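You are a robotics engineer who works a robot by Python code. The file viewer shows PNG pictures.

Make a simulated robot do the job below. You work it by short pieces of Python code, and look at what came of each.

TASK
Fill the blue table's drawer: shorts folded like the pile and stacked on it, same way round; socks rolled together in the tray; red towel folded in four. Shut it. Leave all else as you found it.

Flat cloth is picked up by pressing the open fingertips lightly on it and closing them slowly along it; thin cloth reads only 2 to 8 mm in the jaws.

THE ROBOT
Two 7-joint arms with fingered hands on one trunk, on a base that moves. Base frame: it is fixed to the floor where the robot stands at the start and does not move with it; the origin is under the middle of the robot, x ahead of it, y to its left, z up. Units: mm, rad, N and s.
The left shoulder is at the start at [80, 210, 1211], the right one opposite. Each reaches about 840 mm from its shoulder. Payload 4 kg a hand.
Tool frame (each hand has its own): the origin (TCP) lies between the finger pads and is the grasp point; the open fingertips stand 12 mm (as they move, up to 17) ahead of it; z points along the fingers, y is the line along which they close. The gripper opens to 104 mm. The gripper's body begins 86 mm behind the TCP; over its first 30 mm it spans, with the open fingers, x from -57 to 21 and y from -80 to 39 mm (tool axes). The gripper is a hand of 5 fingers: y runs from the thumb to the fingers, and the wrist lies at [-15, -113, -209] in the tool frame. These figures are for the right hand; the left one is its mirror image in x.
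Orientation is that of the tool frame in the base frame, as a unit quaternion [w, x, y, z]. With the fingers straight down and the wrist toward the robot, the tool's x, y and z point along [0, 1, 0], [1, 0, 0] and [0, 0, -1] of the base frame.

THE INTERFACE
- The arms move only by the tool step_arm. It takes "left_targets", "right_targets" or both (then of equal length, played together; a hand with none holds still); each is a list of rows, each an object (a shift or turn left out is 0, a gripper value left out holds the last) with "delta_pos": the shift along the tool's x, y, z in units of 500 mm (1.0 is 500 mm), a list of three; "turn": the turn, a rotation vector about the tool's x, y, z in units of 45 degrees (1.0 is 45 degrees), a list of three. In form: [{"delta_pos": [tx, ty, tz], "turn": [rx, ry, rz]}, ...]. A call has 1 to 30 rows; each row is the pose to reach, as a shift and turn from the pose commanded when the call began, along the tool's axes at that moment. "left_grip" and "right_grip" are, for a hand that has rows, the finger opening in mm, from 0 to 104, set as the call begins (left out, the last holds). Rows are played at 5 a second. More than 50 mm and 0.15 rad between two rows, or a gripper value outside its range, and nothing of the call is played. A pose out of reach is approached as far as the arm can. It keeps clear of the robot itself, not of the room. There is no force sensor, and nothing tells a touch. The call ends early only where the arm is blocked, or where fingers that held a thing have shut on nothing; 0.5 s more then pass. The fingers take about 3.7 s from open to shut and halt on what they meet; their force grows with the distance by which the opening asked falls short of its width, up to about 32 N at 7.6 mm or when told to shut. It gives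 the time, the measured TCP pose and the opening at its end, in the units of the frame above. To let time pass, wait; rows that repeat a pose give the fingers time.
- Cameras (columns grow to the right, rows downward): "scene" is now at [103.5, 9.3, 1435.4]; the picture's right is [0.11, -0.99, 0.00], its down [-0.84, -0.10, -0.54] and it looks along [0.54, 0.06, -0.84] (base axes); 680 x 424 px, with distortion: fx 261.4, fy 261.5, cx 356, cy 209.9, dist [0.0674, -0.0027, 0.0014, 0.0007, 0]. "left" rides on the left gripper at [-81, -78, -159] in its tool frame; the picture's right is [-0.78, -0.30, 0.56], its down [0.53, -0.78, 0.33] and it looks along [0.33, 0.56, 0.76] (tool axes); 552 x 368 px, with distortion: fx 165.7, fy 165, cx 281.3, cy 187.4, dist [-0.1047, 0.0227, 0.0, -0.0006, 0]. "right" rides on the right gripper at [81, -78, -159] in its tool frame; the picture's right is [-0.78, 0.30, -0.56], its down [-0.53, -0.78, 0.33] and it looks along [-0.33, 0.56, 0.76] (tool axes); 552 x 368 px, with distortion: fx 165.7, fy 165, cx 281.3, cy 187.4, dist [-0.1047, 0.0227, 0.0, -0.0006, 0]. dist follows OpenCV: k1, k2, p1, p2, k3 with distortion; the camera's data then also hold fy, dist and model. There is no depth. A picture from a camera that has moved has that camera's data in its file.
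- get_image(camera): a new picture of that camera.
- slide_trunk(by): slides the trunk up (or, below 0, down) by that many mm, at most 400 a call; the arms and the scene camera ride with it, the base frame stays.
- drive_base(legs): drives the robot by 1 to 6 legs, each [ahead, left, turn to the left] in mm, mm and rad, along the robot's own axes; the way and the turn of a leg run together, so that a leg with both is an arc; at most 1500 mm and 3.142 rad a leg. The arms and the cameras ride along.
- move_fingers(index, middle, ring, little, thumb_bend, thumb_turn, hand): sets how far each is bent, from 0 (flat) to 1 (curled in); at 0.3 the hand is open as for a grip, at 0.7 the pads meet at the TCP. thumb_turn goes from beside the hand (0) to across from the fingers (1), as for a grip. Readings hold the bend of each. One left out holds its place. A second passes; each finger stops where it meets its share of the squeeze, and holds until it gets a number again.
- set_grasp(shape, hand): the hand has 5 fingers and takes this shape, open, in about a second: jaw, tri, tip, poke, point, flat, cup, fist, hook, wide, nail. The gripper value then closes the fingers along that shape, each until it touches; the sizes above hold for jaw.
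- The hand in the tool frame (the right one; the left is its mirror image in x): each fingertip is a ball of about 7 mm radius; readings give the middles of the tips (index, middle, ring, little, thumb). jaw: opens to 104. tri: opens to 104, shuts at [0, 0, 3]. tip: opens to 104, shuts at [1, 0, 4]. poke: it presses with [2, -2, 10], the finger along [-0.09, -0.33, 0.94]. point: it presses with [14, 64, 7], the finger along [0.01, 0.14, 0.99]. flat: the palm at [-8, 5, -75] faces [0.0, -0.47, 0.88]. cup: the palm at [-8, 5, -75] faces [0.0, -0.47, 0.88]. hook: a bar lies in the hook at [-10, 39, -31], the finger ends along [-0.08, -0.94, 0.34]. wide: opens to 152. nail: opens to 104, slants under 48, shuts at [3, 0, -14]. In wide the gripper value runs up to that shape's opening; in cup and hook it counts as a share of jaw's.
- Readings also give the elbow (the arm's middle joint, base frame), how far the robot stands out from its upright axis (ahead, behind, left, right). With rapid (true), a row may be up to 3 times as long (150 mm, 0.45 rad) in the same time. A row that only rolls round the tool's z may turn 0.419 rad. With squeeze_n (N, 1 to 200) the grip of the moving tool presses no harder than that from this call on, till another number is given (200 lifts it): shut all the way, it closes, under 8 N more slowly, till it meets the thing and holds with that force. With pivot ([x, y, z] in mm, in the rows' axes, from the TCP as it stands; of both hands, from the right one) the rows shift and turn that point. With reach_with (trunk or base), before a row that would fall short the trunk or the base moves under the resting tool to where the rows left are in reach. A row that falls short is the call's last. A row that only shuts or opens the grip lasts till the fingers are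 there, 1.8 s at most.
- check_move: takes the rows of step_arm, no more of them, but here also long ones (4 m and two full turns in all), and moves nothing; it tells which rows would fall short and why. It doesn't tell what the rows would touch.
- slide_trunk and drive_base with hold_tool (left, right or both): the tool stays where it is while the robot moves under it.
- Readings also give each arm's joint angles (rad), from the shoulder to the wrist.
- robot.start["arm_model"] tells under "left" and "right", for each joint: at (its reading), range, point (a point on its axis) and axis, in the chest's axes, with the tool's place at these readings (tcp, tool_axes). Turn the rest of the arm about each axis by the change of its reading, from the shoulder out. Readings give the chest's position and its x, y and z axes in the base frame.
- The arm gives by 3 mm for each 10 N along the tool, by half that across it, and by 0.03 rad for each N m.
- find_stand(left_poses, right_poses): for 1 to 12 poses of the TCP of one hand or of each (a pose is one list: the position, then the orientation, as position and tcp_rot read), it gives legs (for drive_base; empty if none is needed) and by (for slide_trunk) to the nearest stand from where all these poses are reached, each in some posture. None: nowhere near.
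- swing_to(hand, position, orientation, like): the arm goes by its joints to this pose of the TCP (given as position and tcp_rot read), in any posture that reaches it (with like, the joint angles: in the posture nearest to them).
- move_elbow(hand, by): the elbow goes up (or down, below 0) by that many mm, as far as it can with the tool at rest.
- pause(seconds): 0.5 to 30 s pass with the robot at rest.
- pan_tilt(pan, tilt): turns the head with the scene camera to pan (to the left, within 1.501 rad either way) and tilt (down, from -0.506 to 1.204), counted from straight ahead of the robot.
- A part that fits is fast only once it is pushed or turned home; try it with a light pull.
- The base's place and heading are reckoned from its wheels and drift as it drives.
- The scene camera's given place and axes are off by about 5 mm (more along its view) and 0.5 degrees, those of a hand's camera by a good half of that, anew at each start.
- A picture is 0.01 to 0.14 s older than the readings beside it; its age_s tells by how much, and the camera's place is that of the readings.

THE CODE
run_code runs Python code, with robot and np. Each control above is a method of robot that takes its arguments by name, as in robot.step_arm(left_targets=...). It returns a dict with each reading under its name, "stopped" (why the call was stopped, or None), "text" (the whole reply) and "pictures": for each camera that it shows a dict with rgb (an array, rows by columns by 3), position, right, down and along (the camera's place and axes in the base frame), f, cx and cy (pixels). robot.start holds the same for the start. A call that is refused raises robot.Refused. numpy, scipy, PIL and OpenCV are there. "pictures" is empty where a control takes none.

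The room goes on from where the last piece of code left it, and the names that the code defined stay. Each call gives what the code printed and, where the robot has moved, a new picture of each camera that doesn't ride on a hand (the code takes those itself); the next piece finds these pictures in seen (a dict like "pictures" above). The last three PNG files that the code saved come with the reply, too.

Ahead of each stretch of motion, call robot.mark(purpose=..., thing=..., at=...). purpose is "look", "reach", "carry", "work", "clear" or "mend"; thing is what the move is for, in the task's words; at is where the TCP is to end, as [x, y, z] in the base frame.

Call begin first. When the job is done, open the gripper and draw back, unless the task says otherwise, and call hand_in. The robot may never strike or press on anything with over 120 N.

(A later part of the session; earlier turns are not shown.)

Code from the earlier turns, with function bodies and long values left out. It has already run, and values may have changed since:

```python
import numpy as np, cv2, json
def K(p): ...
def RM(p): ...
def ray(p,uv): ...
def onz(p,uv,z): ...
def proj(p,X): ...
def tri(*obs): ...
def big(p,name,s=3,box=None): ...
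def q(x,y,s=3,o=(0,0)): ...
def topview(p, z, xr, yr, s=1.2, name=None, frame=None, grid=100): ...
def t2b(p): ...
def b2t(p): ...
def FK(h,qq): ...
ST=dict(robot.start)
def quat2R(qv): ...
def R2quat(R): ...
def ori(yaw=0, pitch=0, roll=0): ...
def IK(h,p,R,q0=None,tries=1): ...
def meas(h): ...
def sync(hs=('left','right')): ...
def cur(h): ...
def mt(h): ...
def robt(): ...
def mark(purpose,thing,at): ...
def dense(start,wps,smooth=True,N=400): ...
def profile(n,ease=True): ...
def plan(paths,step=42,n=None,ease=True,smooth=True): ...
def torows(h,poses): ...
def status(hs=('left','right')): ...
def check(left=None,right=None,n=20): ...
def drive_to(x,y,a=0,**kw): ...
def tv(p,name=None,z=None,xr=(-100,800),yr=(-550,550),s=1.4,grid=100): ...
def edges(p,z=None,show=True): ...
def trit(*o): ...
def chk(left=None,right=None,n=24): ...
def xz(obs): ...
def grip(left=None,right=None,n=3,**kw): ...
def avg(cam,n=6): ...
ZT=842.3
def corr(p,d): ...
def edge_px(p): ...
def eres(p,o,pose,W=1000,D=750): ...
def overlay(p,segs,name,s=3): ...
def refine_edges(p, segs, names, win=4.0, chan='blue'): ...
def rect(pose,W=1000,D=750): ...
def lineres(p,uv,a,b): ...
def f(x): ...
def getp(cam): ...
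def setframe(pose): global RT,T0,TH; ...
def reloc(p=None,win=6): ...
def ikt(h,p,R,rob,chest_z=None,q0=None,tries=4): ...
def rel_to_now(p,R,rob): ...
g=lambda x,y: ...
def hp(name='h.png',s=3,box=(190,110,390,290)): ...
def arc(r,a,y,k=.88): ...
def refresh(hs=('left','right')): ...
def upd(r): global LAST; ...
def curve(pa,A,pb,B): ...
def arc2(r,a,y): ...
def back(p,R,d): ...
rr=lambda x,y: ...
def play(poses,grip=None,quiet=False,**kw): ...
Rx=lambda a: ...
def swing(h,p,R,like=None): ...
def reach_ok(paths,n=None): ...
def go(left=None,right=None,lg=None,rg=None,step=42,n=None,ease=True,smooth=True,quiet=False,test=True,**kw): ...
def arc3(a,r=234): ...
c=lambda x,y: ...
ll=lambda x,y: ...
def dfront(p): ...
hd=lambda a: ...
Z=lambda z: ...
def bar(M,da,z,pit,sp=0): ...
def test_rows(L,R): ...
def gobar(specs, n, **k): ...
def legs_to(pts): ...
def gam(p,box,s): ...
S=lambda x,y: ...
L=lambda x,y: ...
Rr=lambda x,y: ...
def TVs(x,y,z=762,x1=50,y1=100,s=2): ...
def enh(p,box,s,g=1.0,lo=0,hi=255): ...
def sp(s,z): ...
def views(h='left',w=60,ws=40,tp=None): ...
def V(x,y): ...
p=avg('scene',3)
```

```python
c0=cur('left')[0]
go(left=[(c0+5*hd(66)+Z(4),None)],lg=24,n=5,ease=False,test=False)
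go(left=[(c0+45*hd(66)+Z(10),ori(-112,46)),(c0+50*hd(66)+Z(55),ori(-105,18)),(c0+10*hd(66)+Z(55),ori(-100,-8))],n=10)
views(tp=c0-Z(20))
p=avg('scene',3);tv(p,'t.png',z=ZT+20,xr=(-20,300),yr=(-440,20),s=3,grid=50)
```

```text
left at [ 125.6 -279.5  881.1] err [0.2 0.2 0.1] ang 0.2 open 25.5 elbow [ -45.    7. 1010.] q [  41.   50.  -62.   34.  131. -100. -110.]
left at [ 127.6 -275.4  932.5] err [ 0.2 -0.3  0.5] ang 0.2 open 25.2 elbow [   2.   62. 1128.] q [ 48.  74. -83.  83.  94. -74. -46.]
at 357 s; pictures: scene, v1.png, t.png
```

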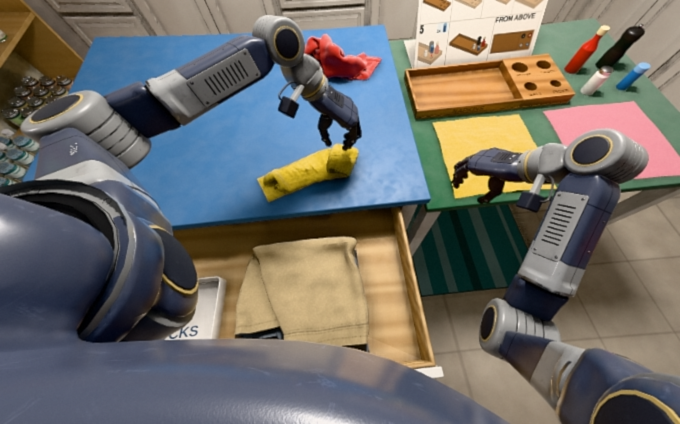

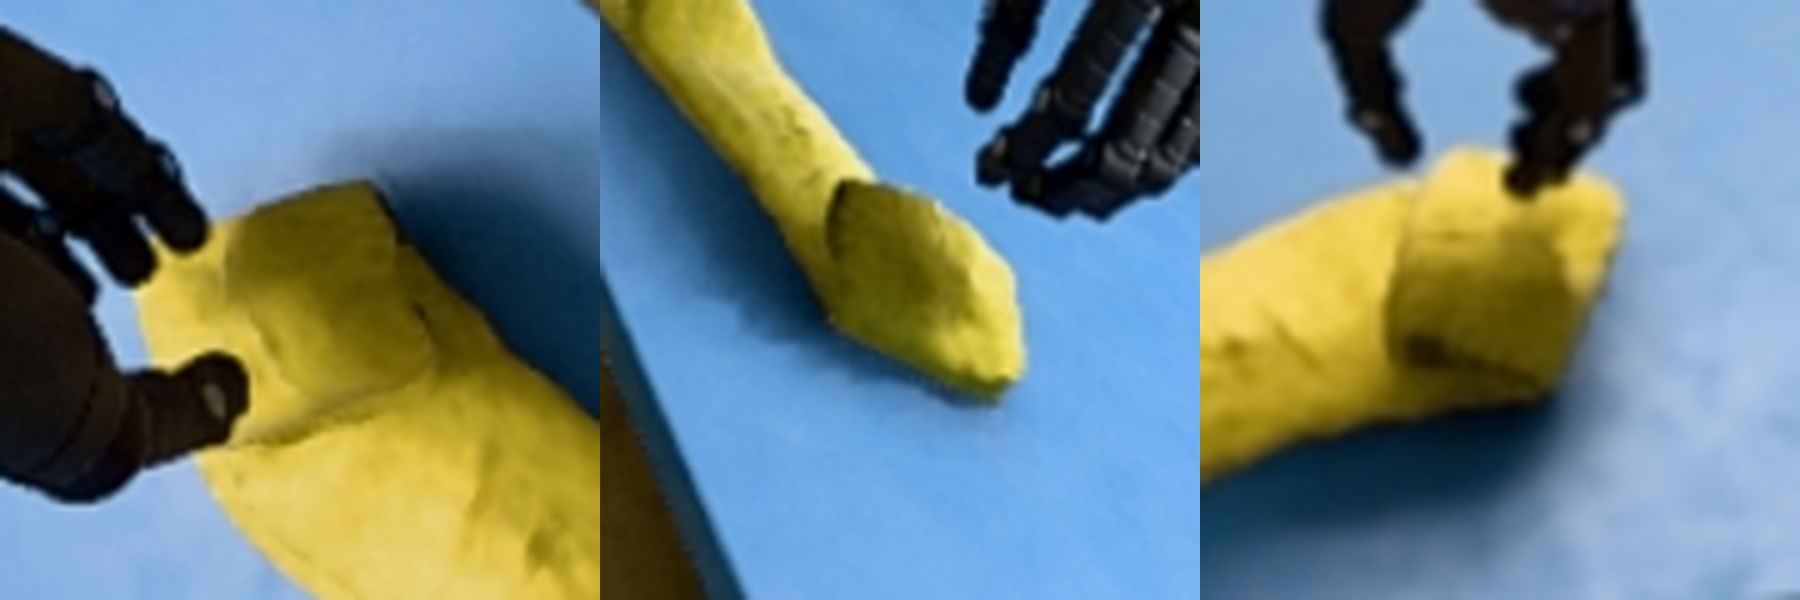

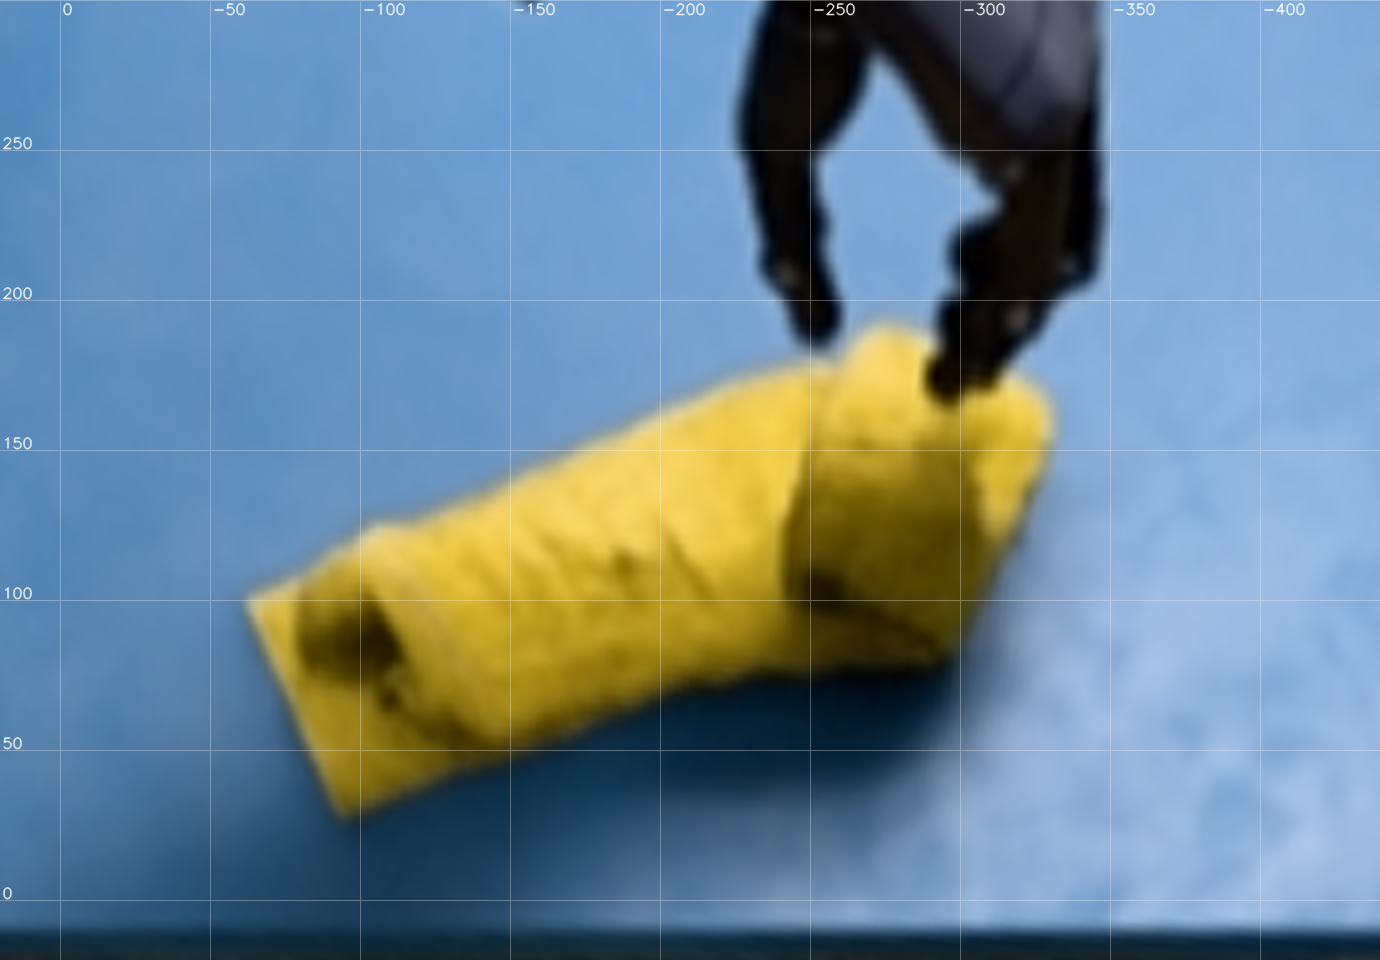

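```python
def flip(rear,front,a0,a1,fwd,zend,pit0=-6,lat=-6,inset=5,pit1=52,look=True):
    d=hd(a0);e=hd(a0-90)
    f=np.r_[rear,0.]-16*d+lat*e; t=np.r_[front,0.]-inset*d+lat*e
    L=float((t-f)@d); t=f+L*d; op=L-14; o=(f+t)/2; cpt=t-11*d
    zo=842.3+7+3.8+L/2*np.sin(np.radians(-pit0))+0.3
    print('opening',round(op),'open at',o.round(),'shut at',cpt.round())
    go(left=[(o+Z(905),ori(a0-180,pit0)),(o+Z(zo+12),ori(a0-180,pit0))],lg=float(op),n=7,quiet=True)
    go(left=[(o+Z(zo),None)],n=2,test=False)
    if look: views()
    go(left=[(cpt+Z(855),None)],lg=0,n=int(op/5.6)+1,ease=False,test=False)
    if look: views()
    am=(a0+a1)/2;end=t+fwd*hd(am+(a1-a0)*.3)
    go(left=[(cpt+5*d+Z(zend+5),ori(a0-180+(a1-a0)*.15,15)),(cpt*.35+end*.65+Z(zend+13),ori(am-180+(a1-a0)*.2,40)),(end+Z(zend),ori(a1-180,pit1))],n=10)
    if look: views()
    print(ST['left_fingertips'])
mark('work','socks',(123,-220,882))
flip((122,-315),(135,-251),76,104,38,881)
```

```text
opening 62 open at [ 122. -292.    0.] shut at [ 128. -266.    0.]
left at [ 122.  -292.5  858.3] err [ 0.4 -0.4  0.9] ang 0.5 open 61.5 elbow [  -7.   45. 1088.] q [ 45.  66. -88.  77.  90. -68. -55.]
left at [ 128.3 -265.9  857.2] err [ 0.2 -0.1  2.2] ang 0.5 open 1.2 elbow [ -17.   61. 1086.] q [ 49.  65. -87.  77.  91. -69. -59.]
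left at [ 125.3 -217.8  881. ] err [ 0.1 -0.3  0. ] ang 0.2 open 0.0 elbow [-217.   46.  942.] q [ 89.  27. -77.  75. 118. -72. -97.]
[[-7.7, 4.9, 5.6], [10.3, 5.5, 6.2], [27.6, 2.0, 1.7], [43.9, 0.9, -12.3], [0.6, -15.0, 3.3]]
at 366 s; pictures: scene, v2.png, v0.png, v1.png
```

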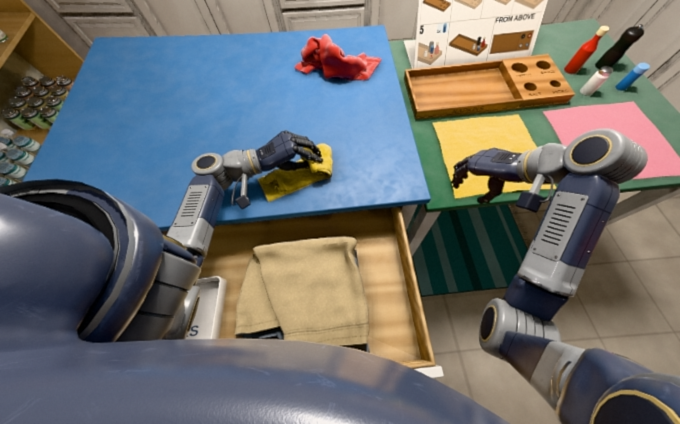

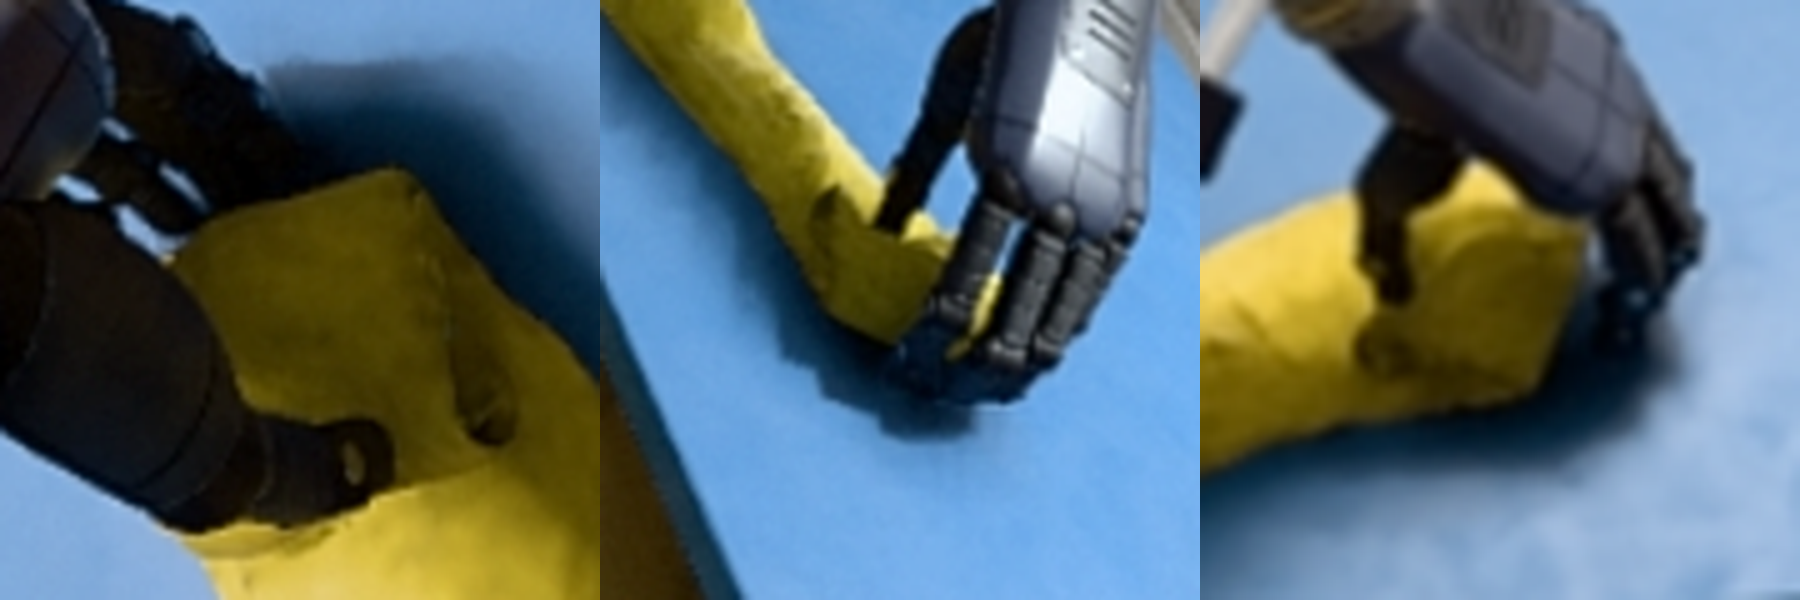

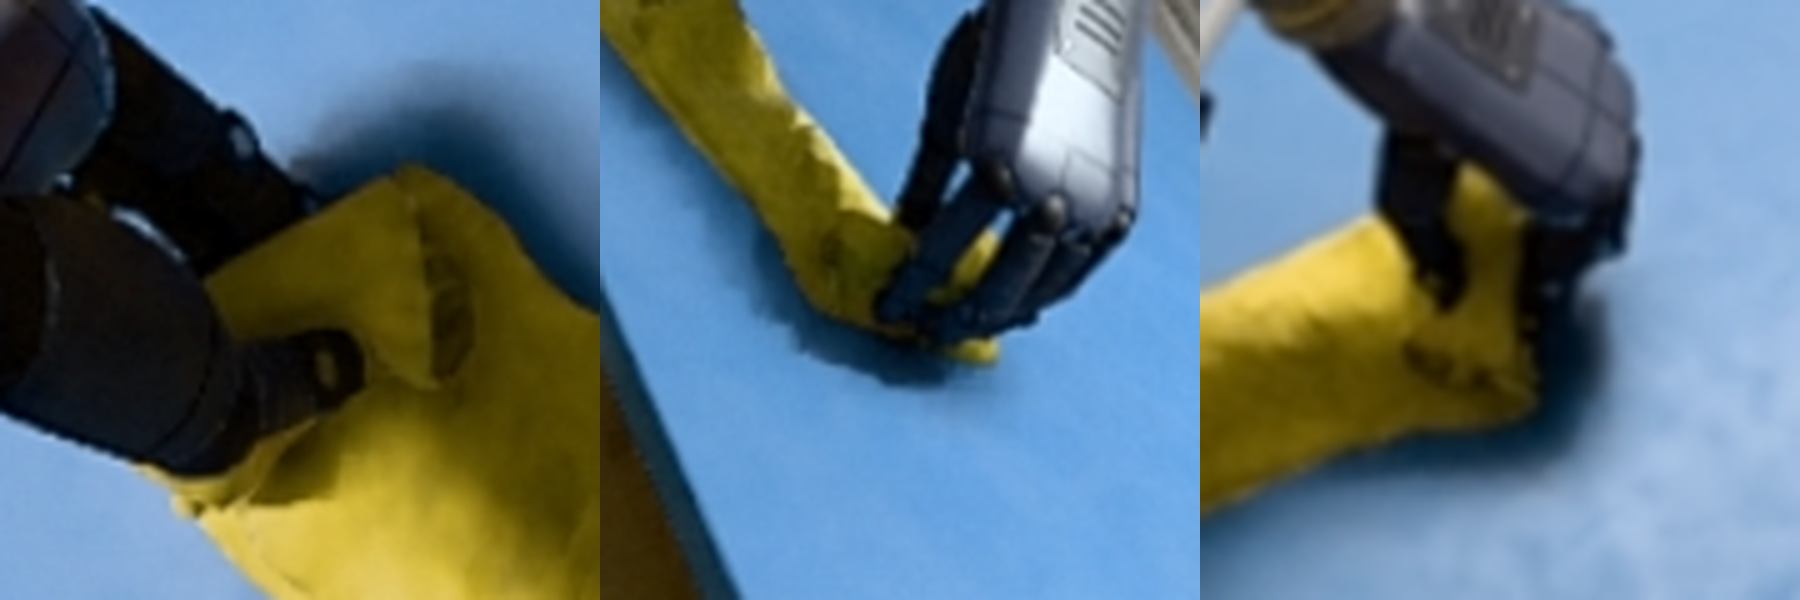

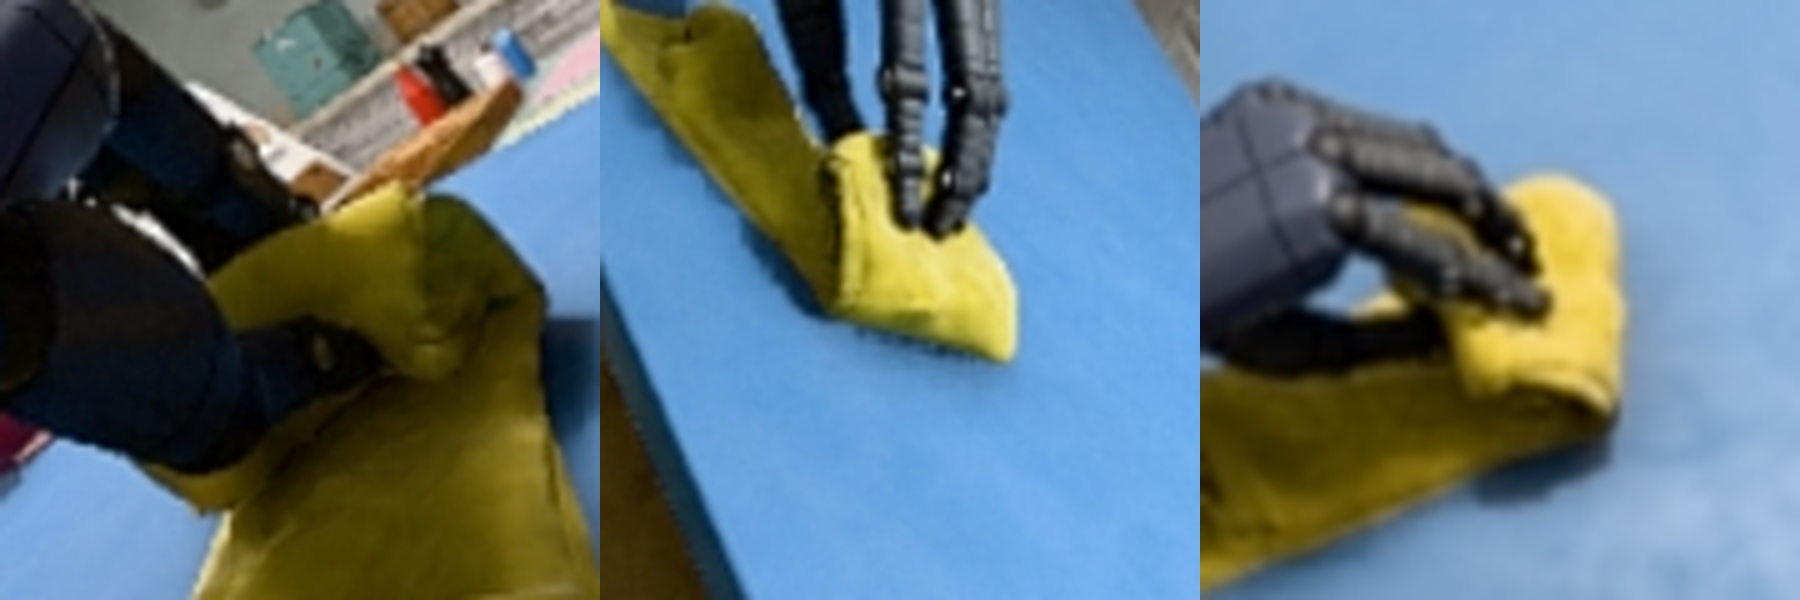

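```python
def letgo(a,a2,op=28,up=62):
    c0=cur('left')[0]
    go(left=[(c0+5*hd(a)+Z(4),None)],lg=op,n=5,ease=False,test=False)
    go(left=[(c0+45*hd(a)+Z(11),ori(a-180,46)),(c0+52*hd(a)+Z(up),ori((a+a2)/2-180,18)),(c0+12*hd(a)+Z(up),ori(a2-180,-6))],n=10)
    views(tp=c0-Z(15))
    p=avg('scene',3);tv(p,'t.png',z=ZT+25,xr=(-20,260),yr=(-340,20),s=3.5,grid=50)
letgo(104,108)
```

```text
left at [ 124.3 -212.1  885.6] err [0.3 0.6 0.6] ang 0.3 open 29.2 elbow [-218.   48.  943.] q [ 90.  27. -77.  76. 117. -72. -96.]
left at [ 122.5 -205.3  943.5] err [0.2 0.6 0.5] ang 0.4 open 27.2 elbow [ -62.  129. 1108.] q [ 66.  70. -83.  99.  82. -70. -21.]
at 370 s; pictures: scene, v2.png, t.png
```

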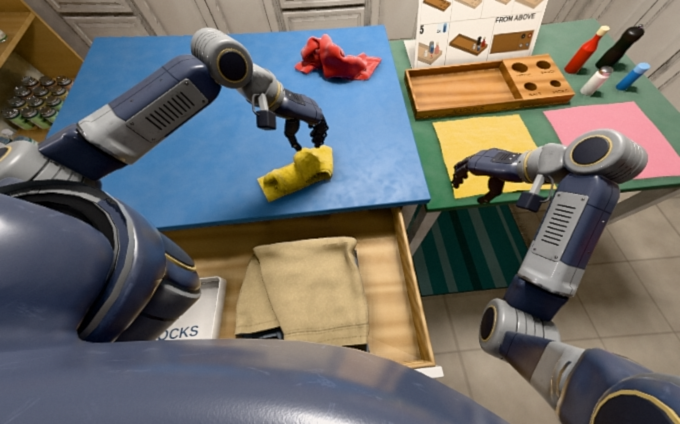

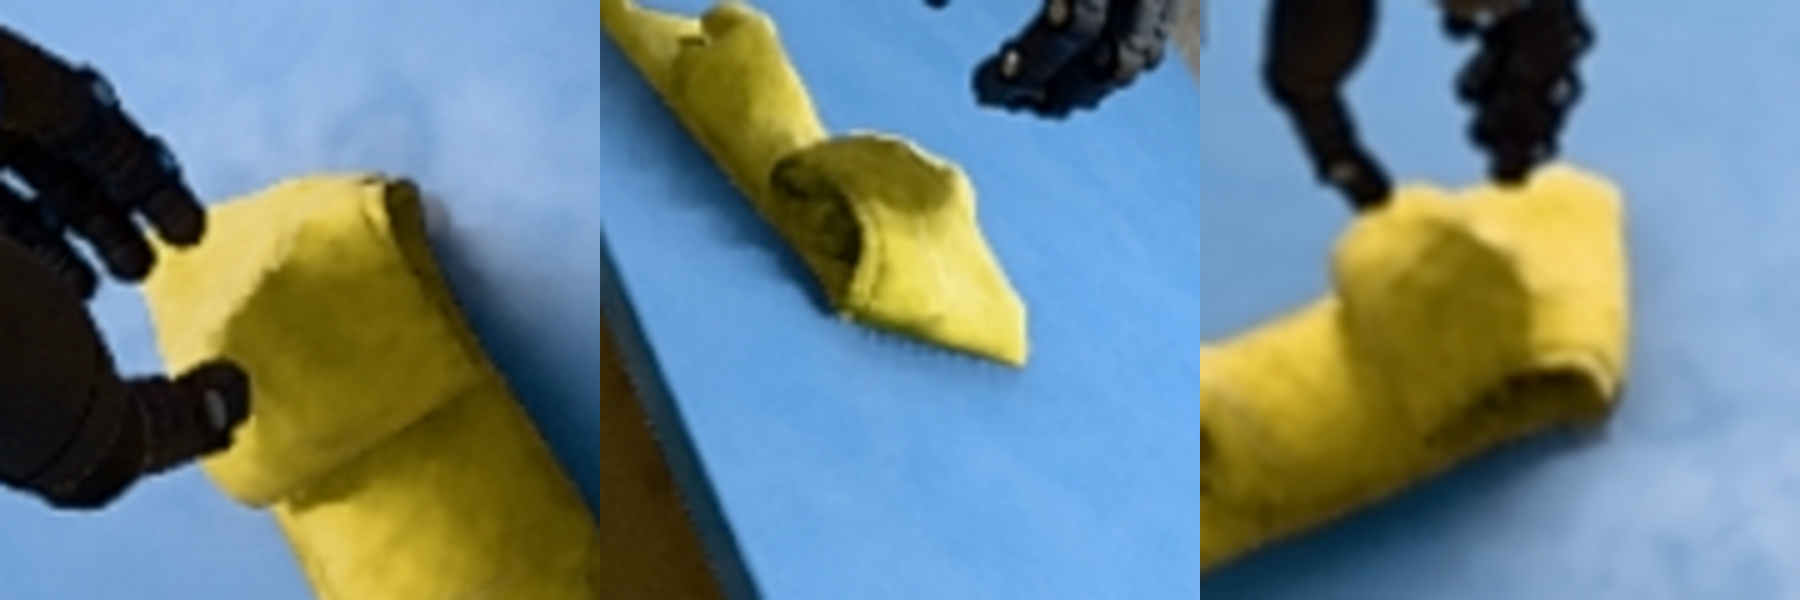

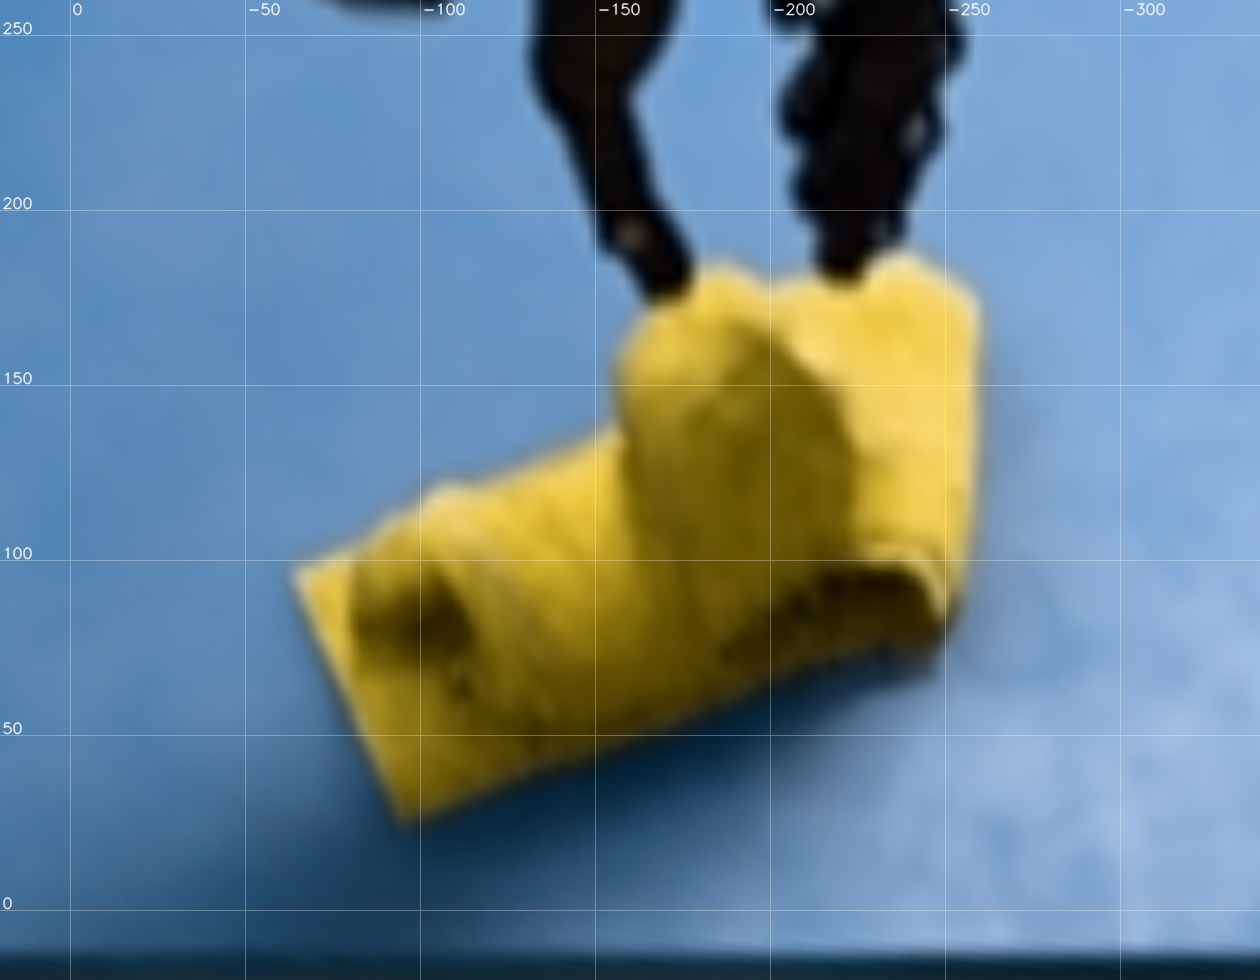

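```python
mark('work','socks',(92,-140,886))
flip((127,-256),(108,-165),101,113,30,886,pit0=-4.5,inset=7)
```

```text
opening 88 open at [ 114. -223.    0.] shut at [ 107. -184.    0.]
left at [ 114.6 -222.5  857.6] err [0.1 0.4 0.2] ang 0.1 open 89.0 elbow [ -75.  113. 1063.] q [ 65.  60. -91.  93.  78. -63. -34.]
left at [ 106.7 -183.7  855.8] err [-0.1 -0.1  0.8] ang 0.1 open 3.0 elbow [-104.  134. 1060.] q [ 73.  59. -92.  95.  80. -65. -40.]
left at [  94.4 -144.2  886.2] err [0.2 0.5 0.2] ang 0.2 open 0.0 elbow [-244.  170. 1047.] q [ 107.   55. -117.   84.  163.  -55. -122.]
[[-7.2, 4.7, 4.8], [13.3, 4.6, 5.5], [28.0, 2.9, 2.0], [42.6, 0.6, -12.1], [0.9, -16.8, 3.4]]
at 380 s; pictures: scene, v0.png, v1.png, v2.png
```

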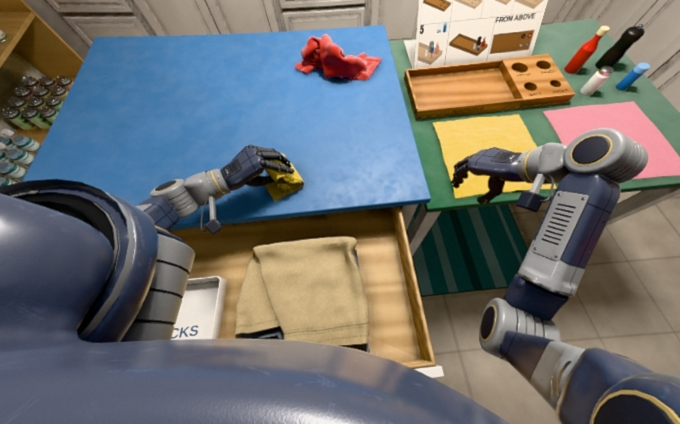

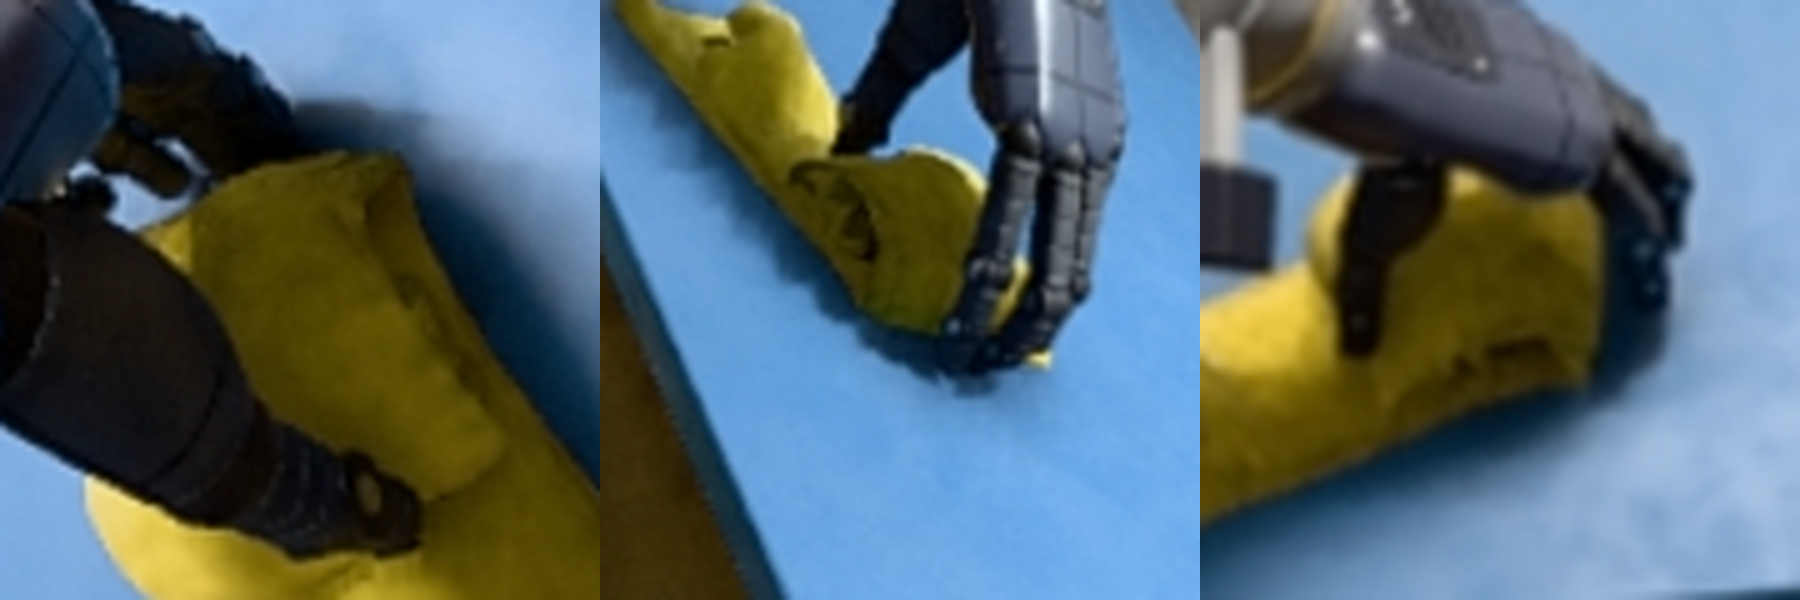

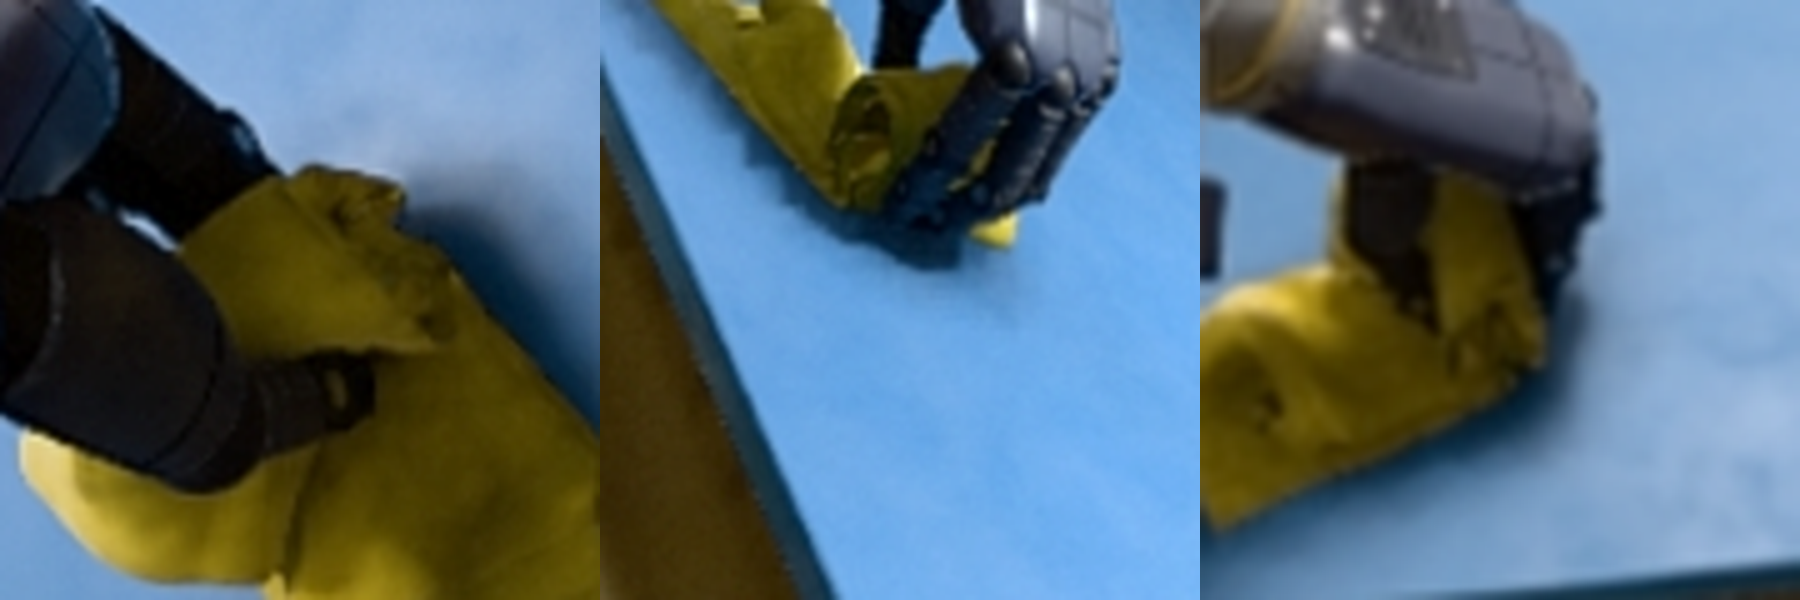

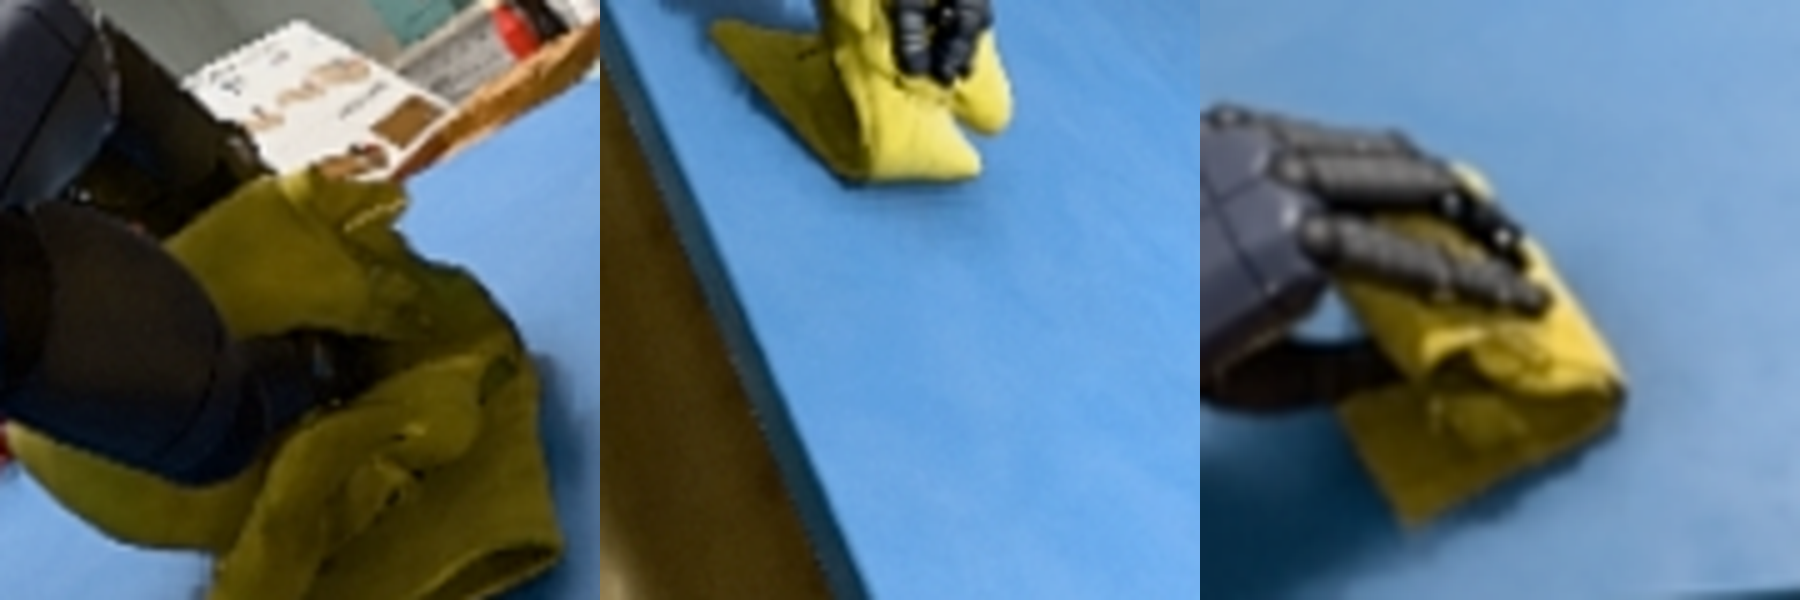

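```python
c0=cur('left')[0];a=113
path=[(c0+38*hd(a)+Z(14),ori(a-180,42)),(c0+45*hd(a)+Z(68),ori(a-180,12)),(c0+15*hd(a)+Z(72),ori(a-180,-4))]
if reach_ok({'left':path}):
    go(left=[(c0+4*hd(a)+Z(4),ori(a-180,50))],lg=32,n=5,ease=False,test=False)
    go(left=path,n=10)
    views(tp=c0+20*hd(a)-Z(15))
    p=avg('scene',3);tv(p,'t.png',z=ZT+25,xr=(-20,260),yr=(-300,60),s=3.5,grid=50)
```

```text
CHECK: left hand would fall short: row 2, 3, 4, 5, 20 (row 2: joint 1, 5 at its end (1 is at the shoulder); short by 13.0 mm and 0.035 rad; another posture of the arm reaches the last pose; with reach_with the robot looks for a place from which the rows are in reach)
at 380 s; pictures: scene
```

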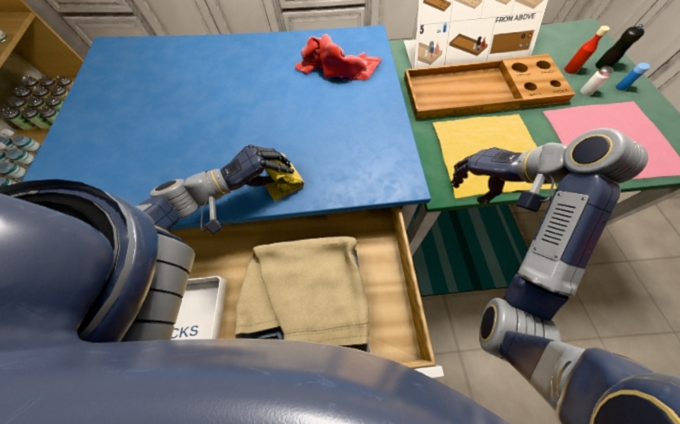

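```python
drive_to(-480,-140,0,hold_tool='left')
r=upd(robot.pan_tilt(pan=0.1,tilt=1.05))
p=reloc(win=10);sync();status()
c0=cur('left')[0];a=113
path=[(c0+40*hd(a)+Z(14),ori(a-180,44)),(c0+48*hd(a)+Z(68),ori(a-180,14)),(c0+15*hd(a)+Z(72),ori(a-180,-4))]
if reach_ok({'left':path}):
    go(left=[(c0+4*hd(a)+Z(4),ori(a-180,50))],lg=32,n=5,ease=False,test=False)
    go(left=path,n=10)
    views(tp=c0+20*hd(a)-Z(15))
    p=avg('scene',3);tv(p,'t.png',z=ZT+25,xr=(-20,260),yr=(-300,60),s=3.5,grid=50)
```

```text
stopped None robot [-485.763, -138.273, 0.023]
reloc [-3.3244, 7.8745, 0.008] {'front': 45, 'right': 55, 'back': 74, 'left': 73} res 0.14
robot [-483.598, -142.262, 0.015]
left at [  90.5 -139.   886.7] err [0. 0. 0.] ang 0.0 open 0.0 elbow [-245.  223. 1013.] q [  38.   49.  -89.   59.  163.  -43. -118.]
right at [ -10.7 -293.4  899.7] err [0. 0. 0.] ang 0.0 open 45.0 elbow [-297. -379.  931.] q [  14.   25.   -7.   98.   38. -103.  -52.]
left at [  89.1 -134.2  890.9] err [0.1 1.1 0.2] ang 0.2 open 24.0 elbow [-251.  221. 1007.] q [  38.   47.  -83.   60.  151.  -44. -109.]
left at [  84.6 -125.1  958.4] err [-0.1  0.1 -0.3] ang 0.1 open 23.0 elbow [-136.  180. 1275.] q [  18.  100. -114.   68.  128.  -43.  -34.]
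at 390 s; pictures: scene, v0.png, t.png
```

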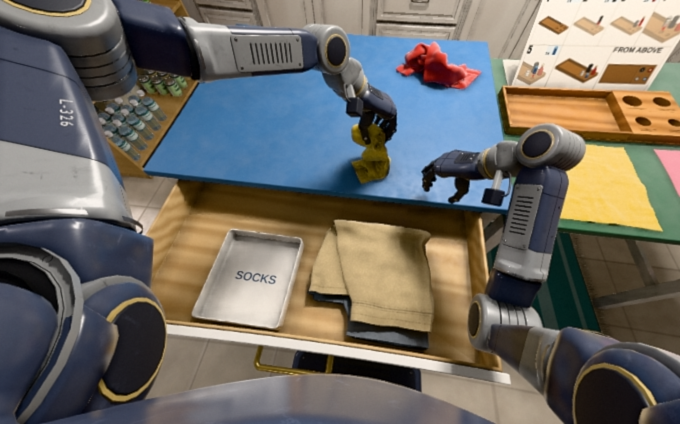

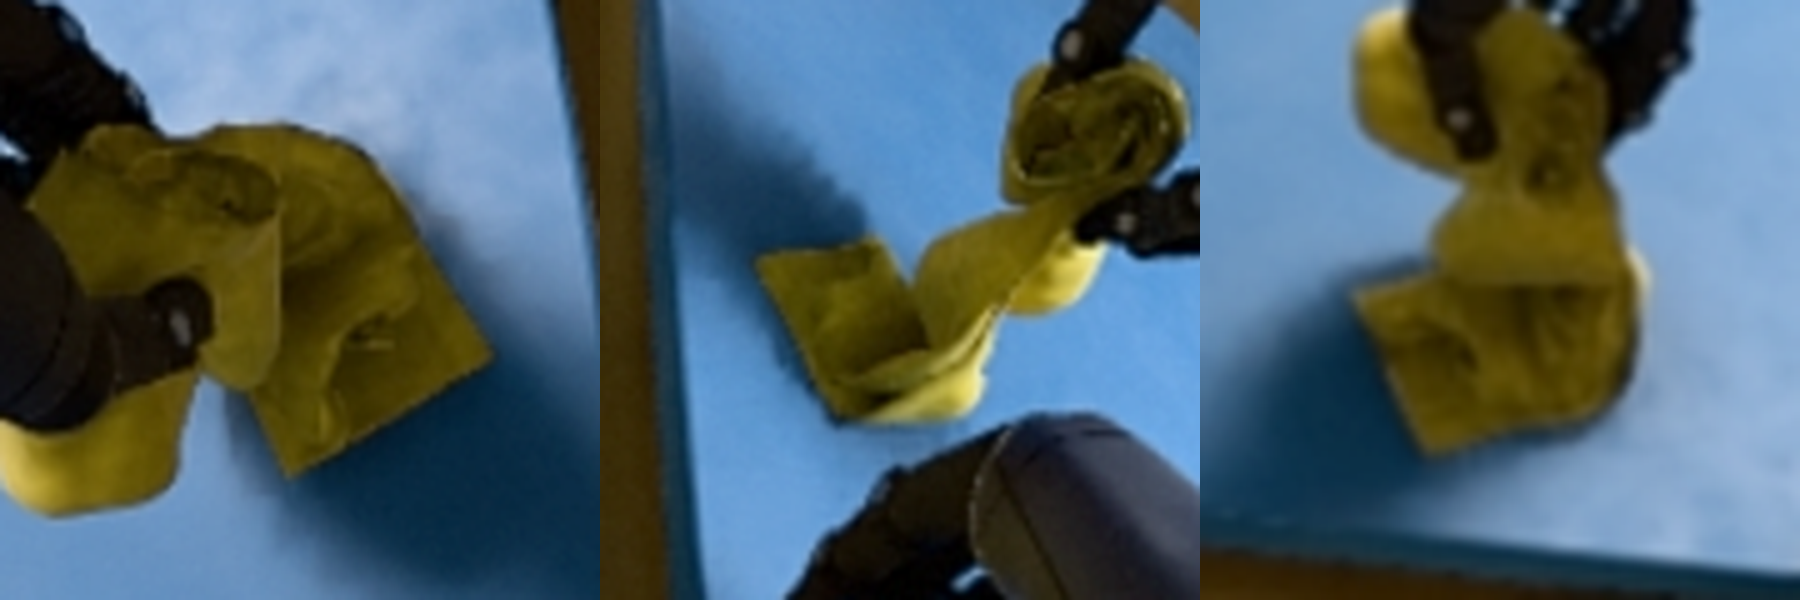

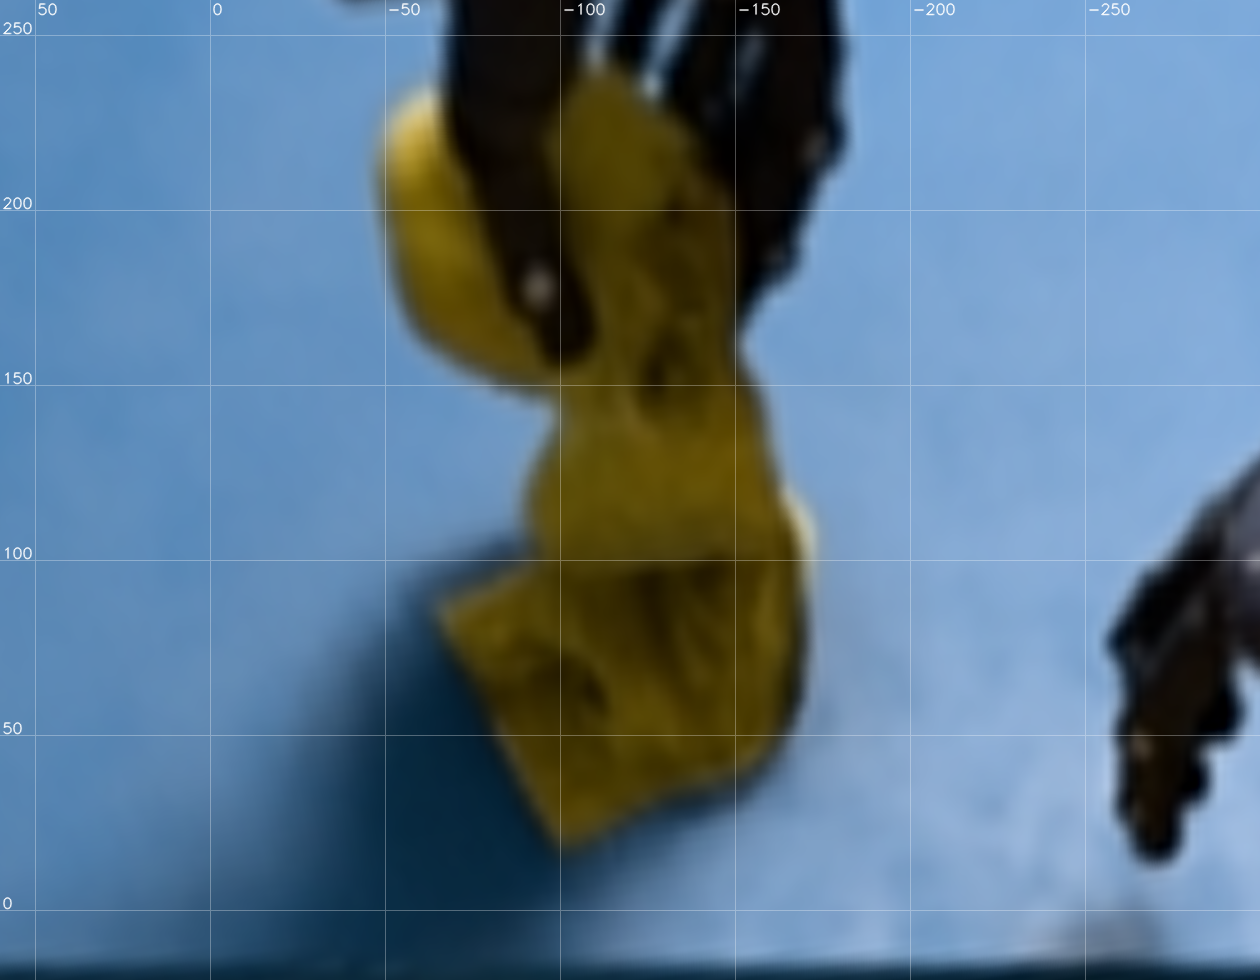

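```python
mark('mend','socks',(112,-195,875))
go(left=[((98,-158,925),ori(-68,20)),((108,-185,895),ori(-69,42)),((112,-195,875),ori(-70,52))],n=11)
views(tp=(100,-160,865),w=70,ws=45)
print(ST['left_fingertips'])
```

```text
left at [ 111.6 -194.4  874.6] err [-0.4  0.6 -0.4] ang 0.4 open 23.0 elbow [-227.  144.  984.] q [  17.   43.  -59.   44.  140.  -51. -111.]
[[-6.2, 21.5, 4.0], [11.7, 19.2, 4.4], [26.9, 14.6, 0.4], [42.4, 16.7, -11.5], [-0.4, -15.3, 1.2]]
at 392 s; pictures: scene, v1.png
```

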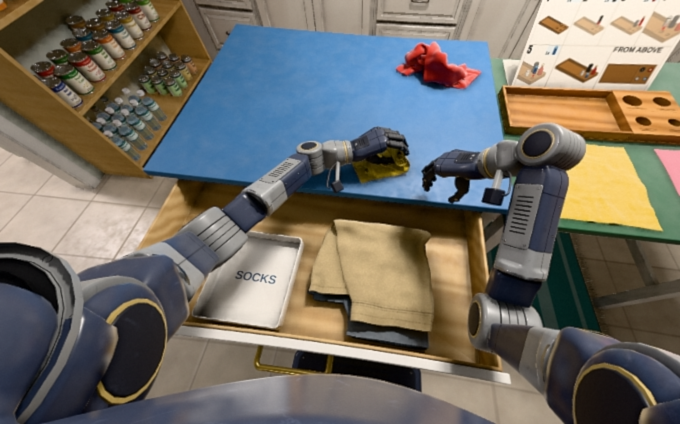

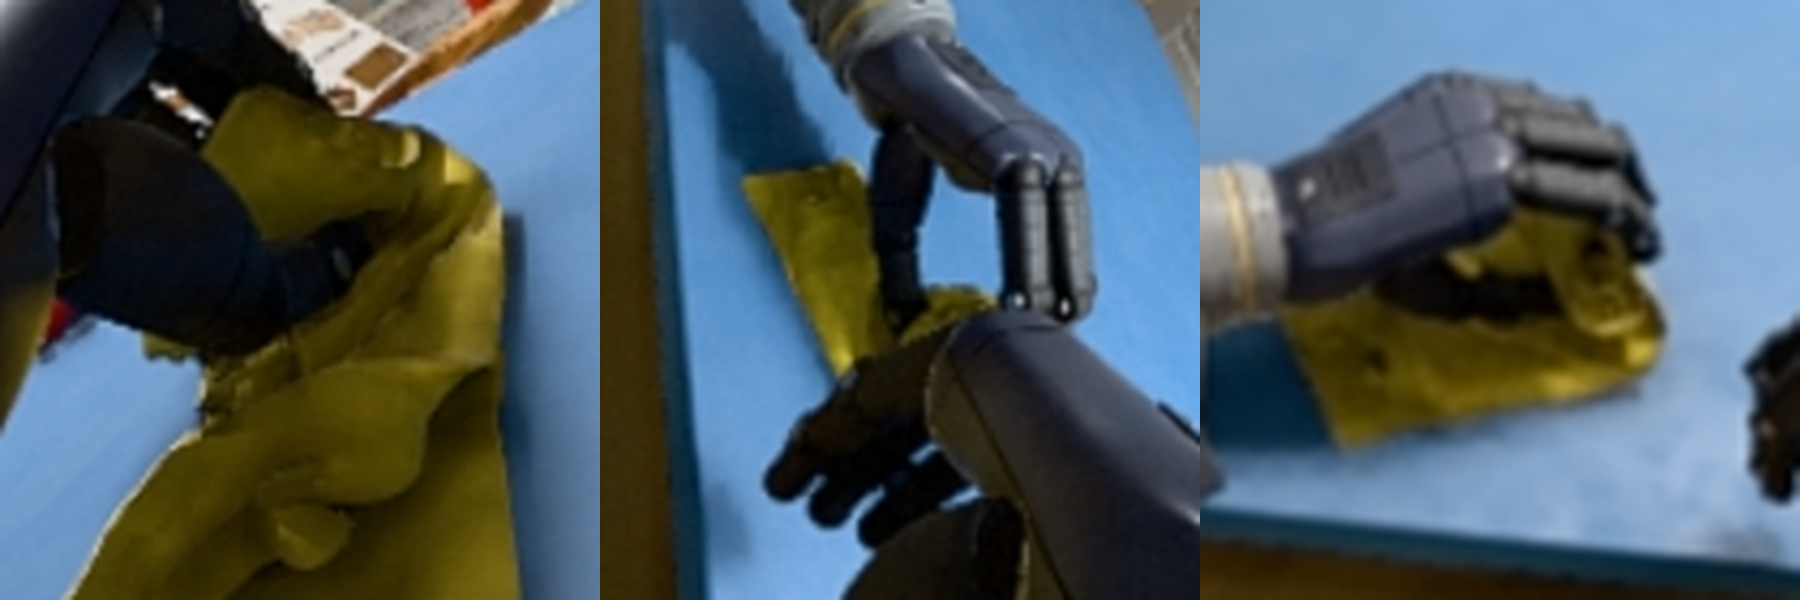

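```python
c0=cur('left')[0];a=110
c1=c0-10*hd(a)+Z(18)
go(left=[(c1,None)],lg=68,n=8,ease=False,test=False)
print(ST['left_fingertips'])
go(left=[(c1+45*hd(a)+Z(8),ori(a-180,45)),(c1+55*hd(a)+Z(50),ori(a-180,18)),(c1+20*hd(a)+Z(50),ori(a-180,-4))],n=10)
views(tp=(105,-175,865),w=70,ws=45)
p=avg('scene',3);tv(p,'t.png',z=ZT+25,xr=(-20,260),yr=(-300,60),s=3.5,grid=50)
```

```text
left at [ 115.6 -204.   894.7] err [0.1 0.4 1.7] ang 0.2 open 71.5 elbow [-222.  146.  989.] q [  17.   44.  -59.   47.  138.  -48. -107.]
[[-6.1, 41.0, 3.5], [10.8, 41.1, 4.2], [27.0, 41.0, 0.4], [41.5, 43.6, -12.8], [-0.4, -45.0, 0.6]]
left at [ 109.3 -185.5  943.2] err [0.7 0.1 0.2] ang 0.3 open 67.2 elbow [-115.  132. 1207.] q [  8.  88. -99.  52. 111. -53. -33.]
at 397 s; pictures: scene, v2.png, t.png
```

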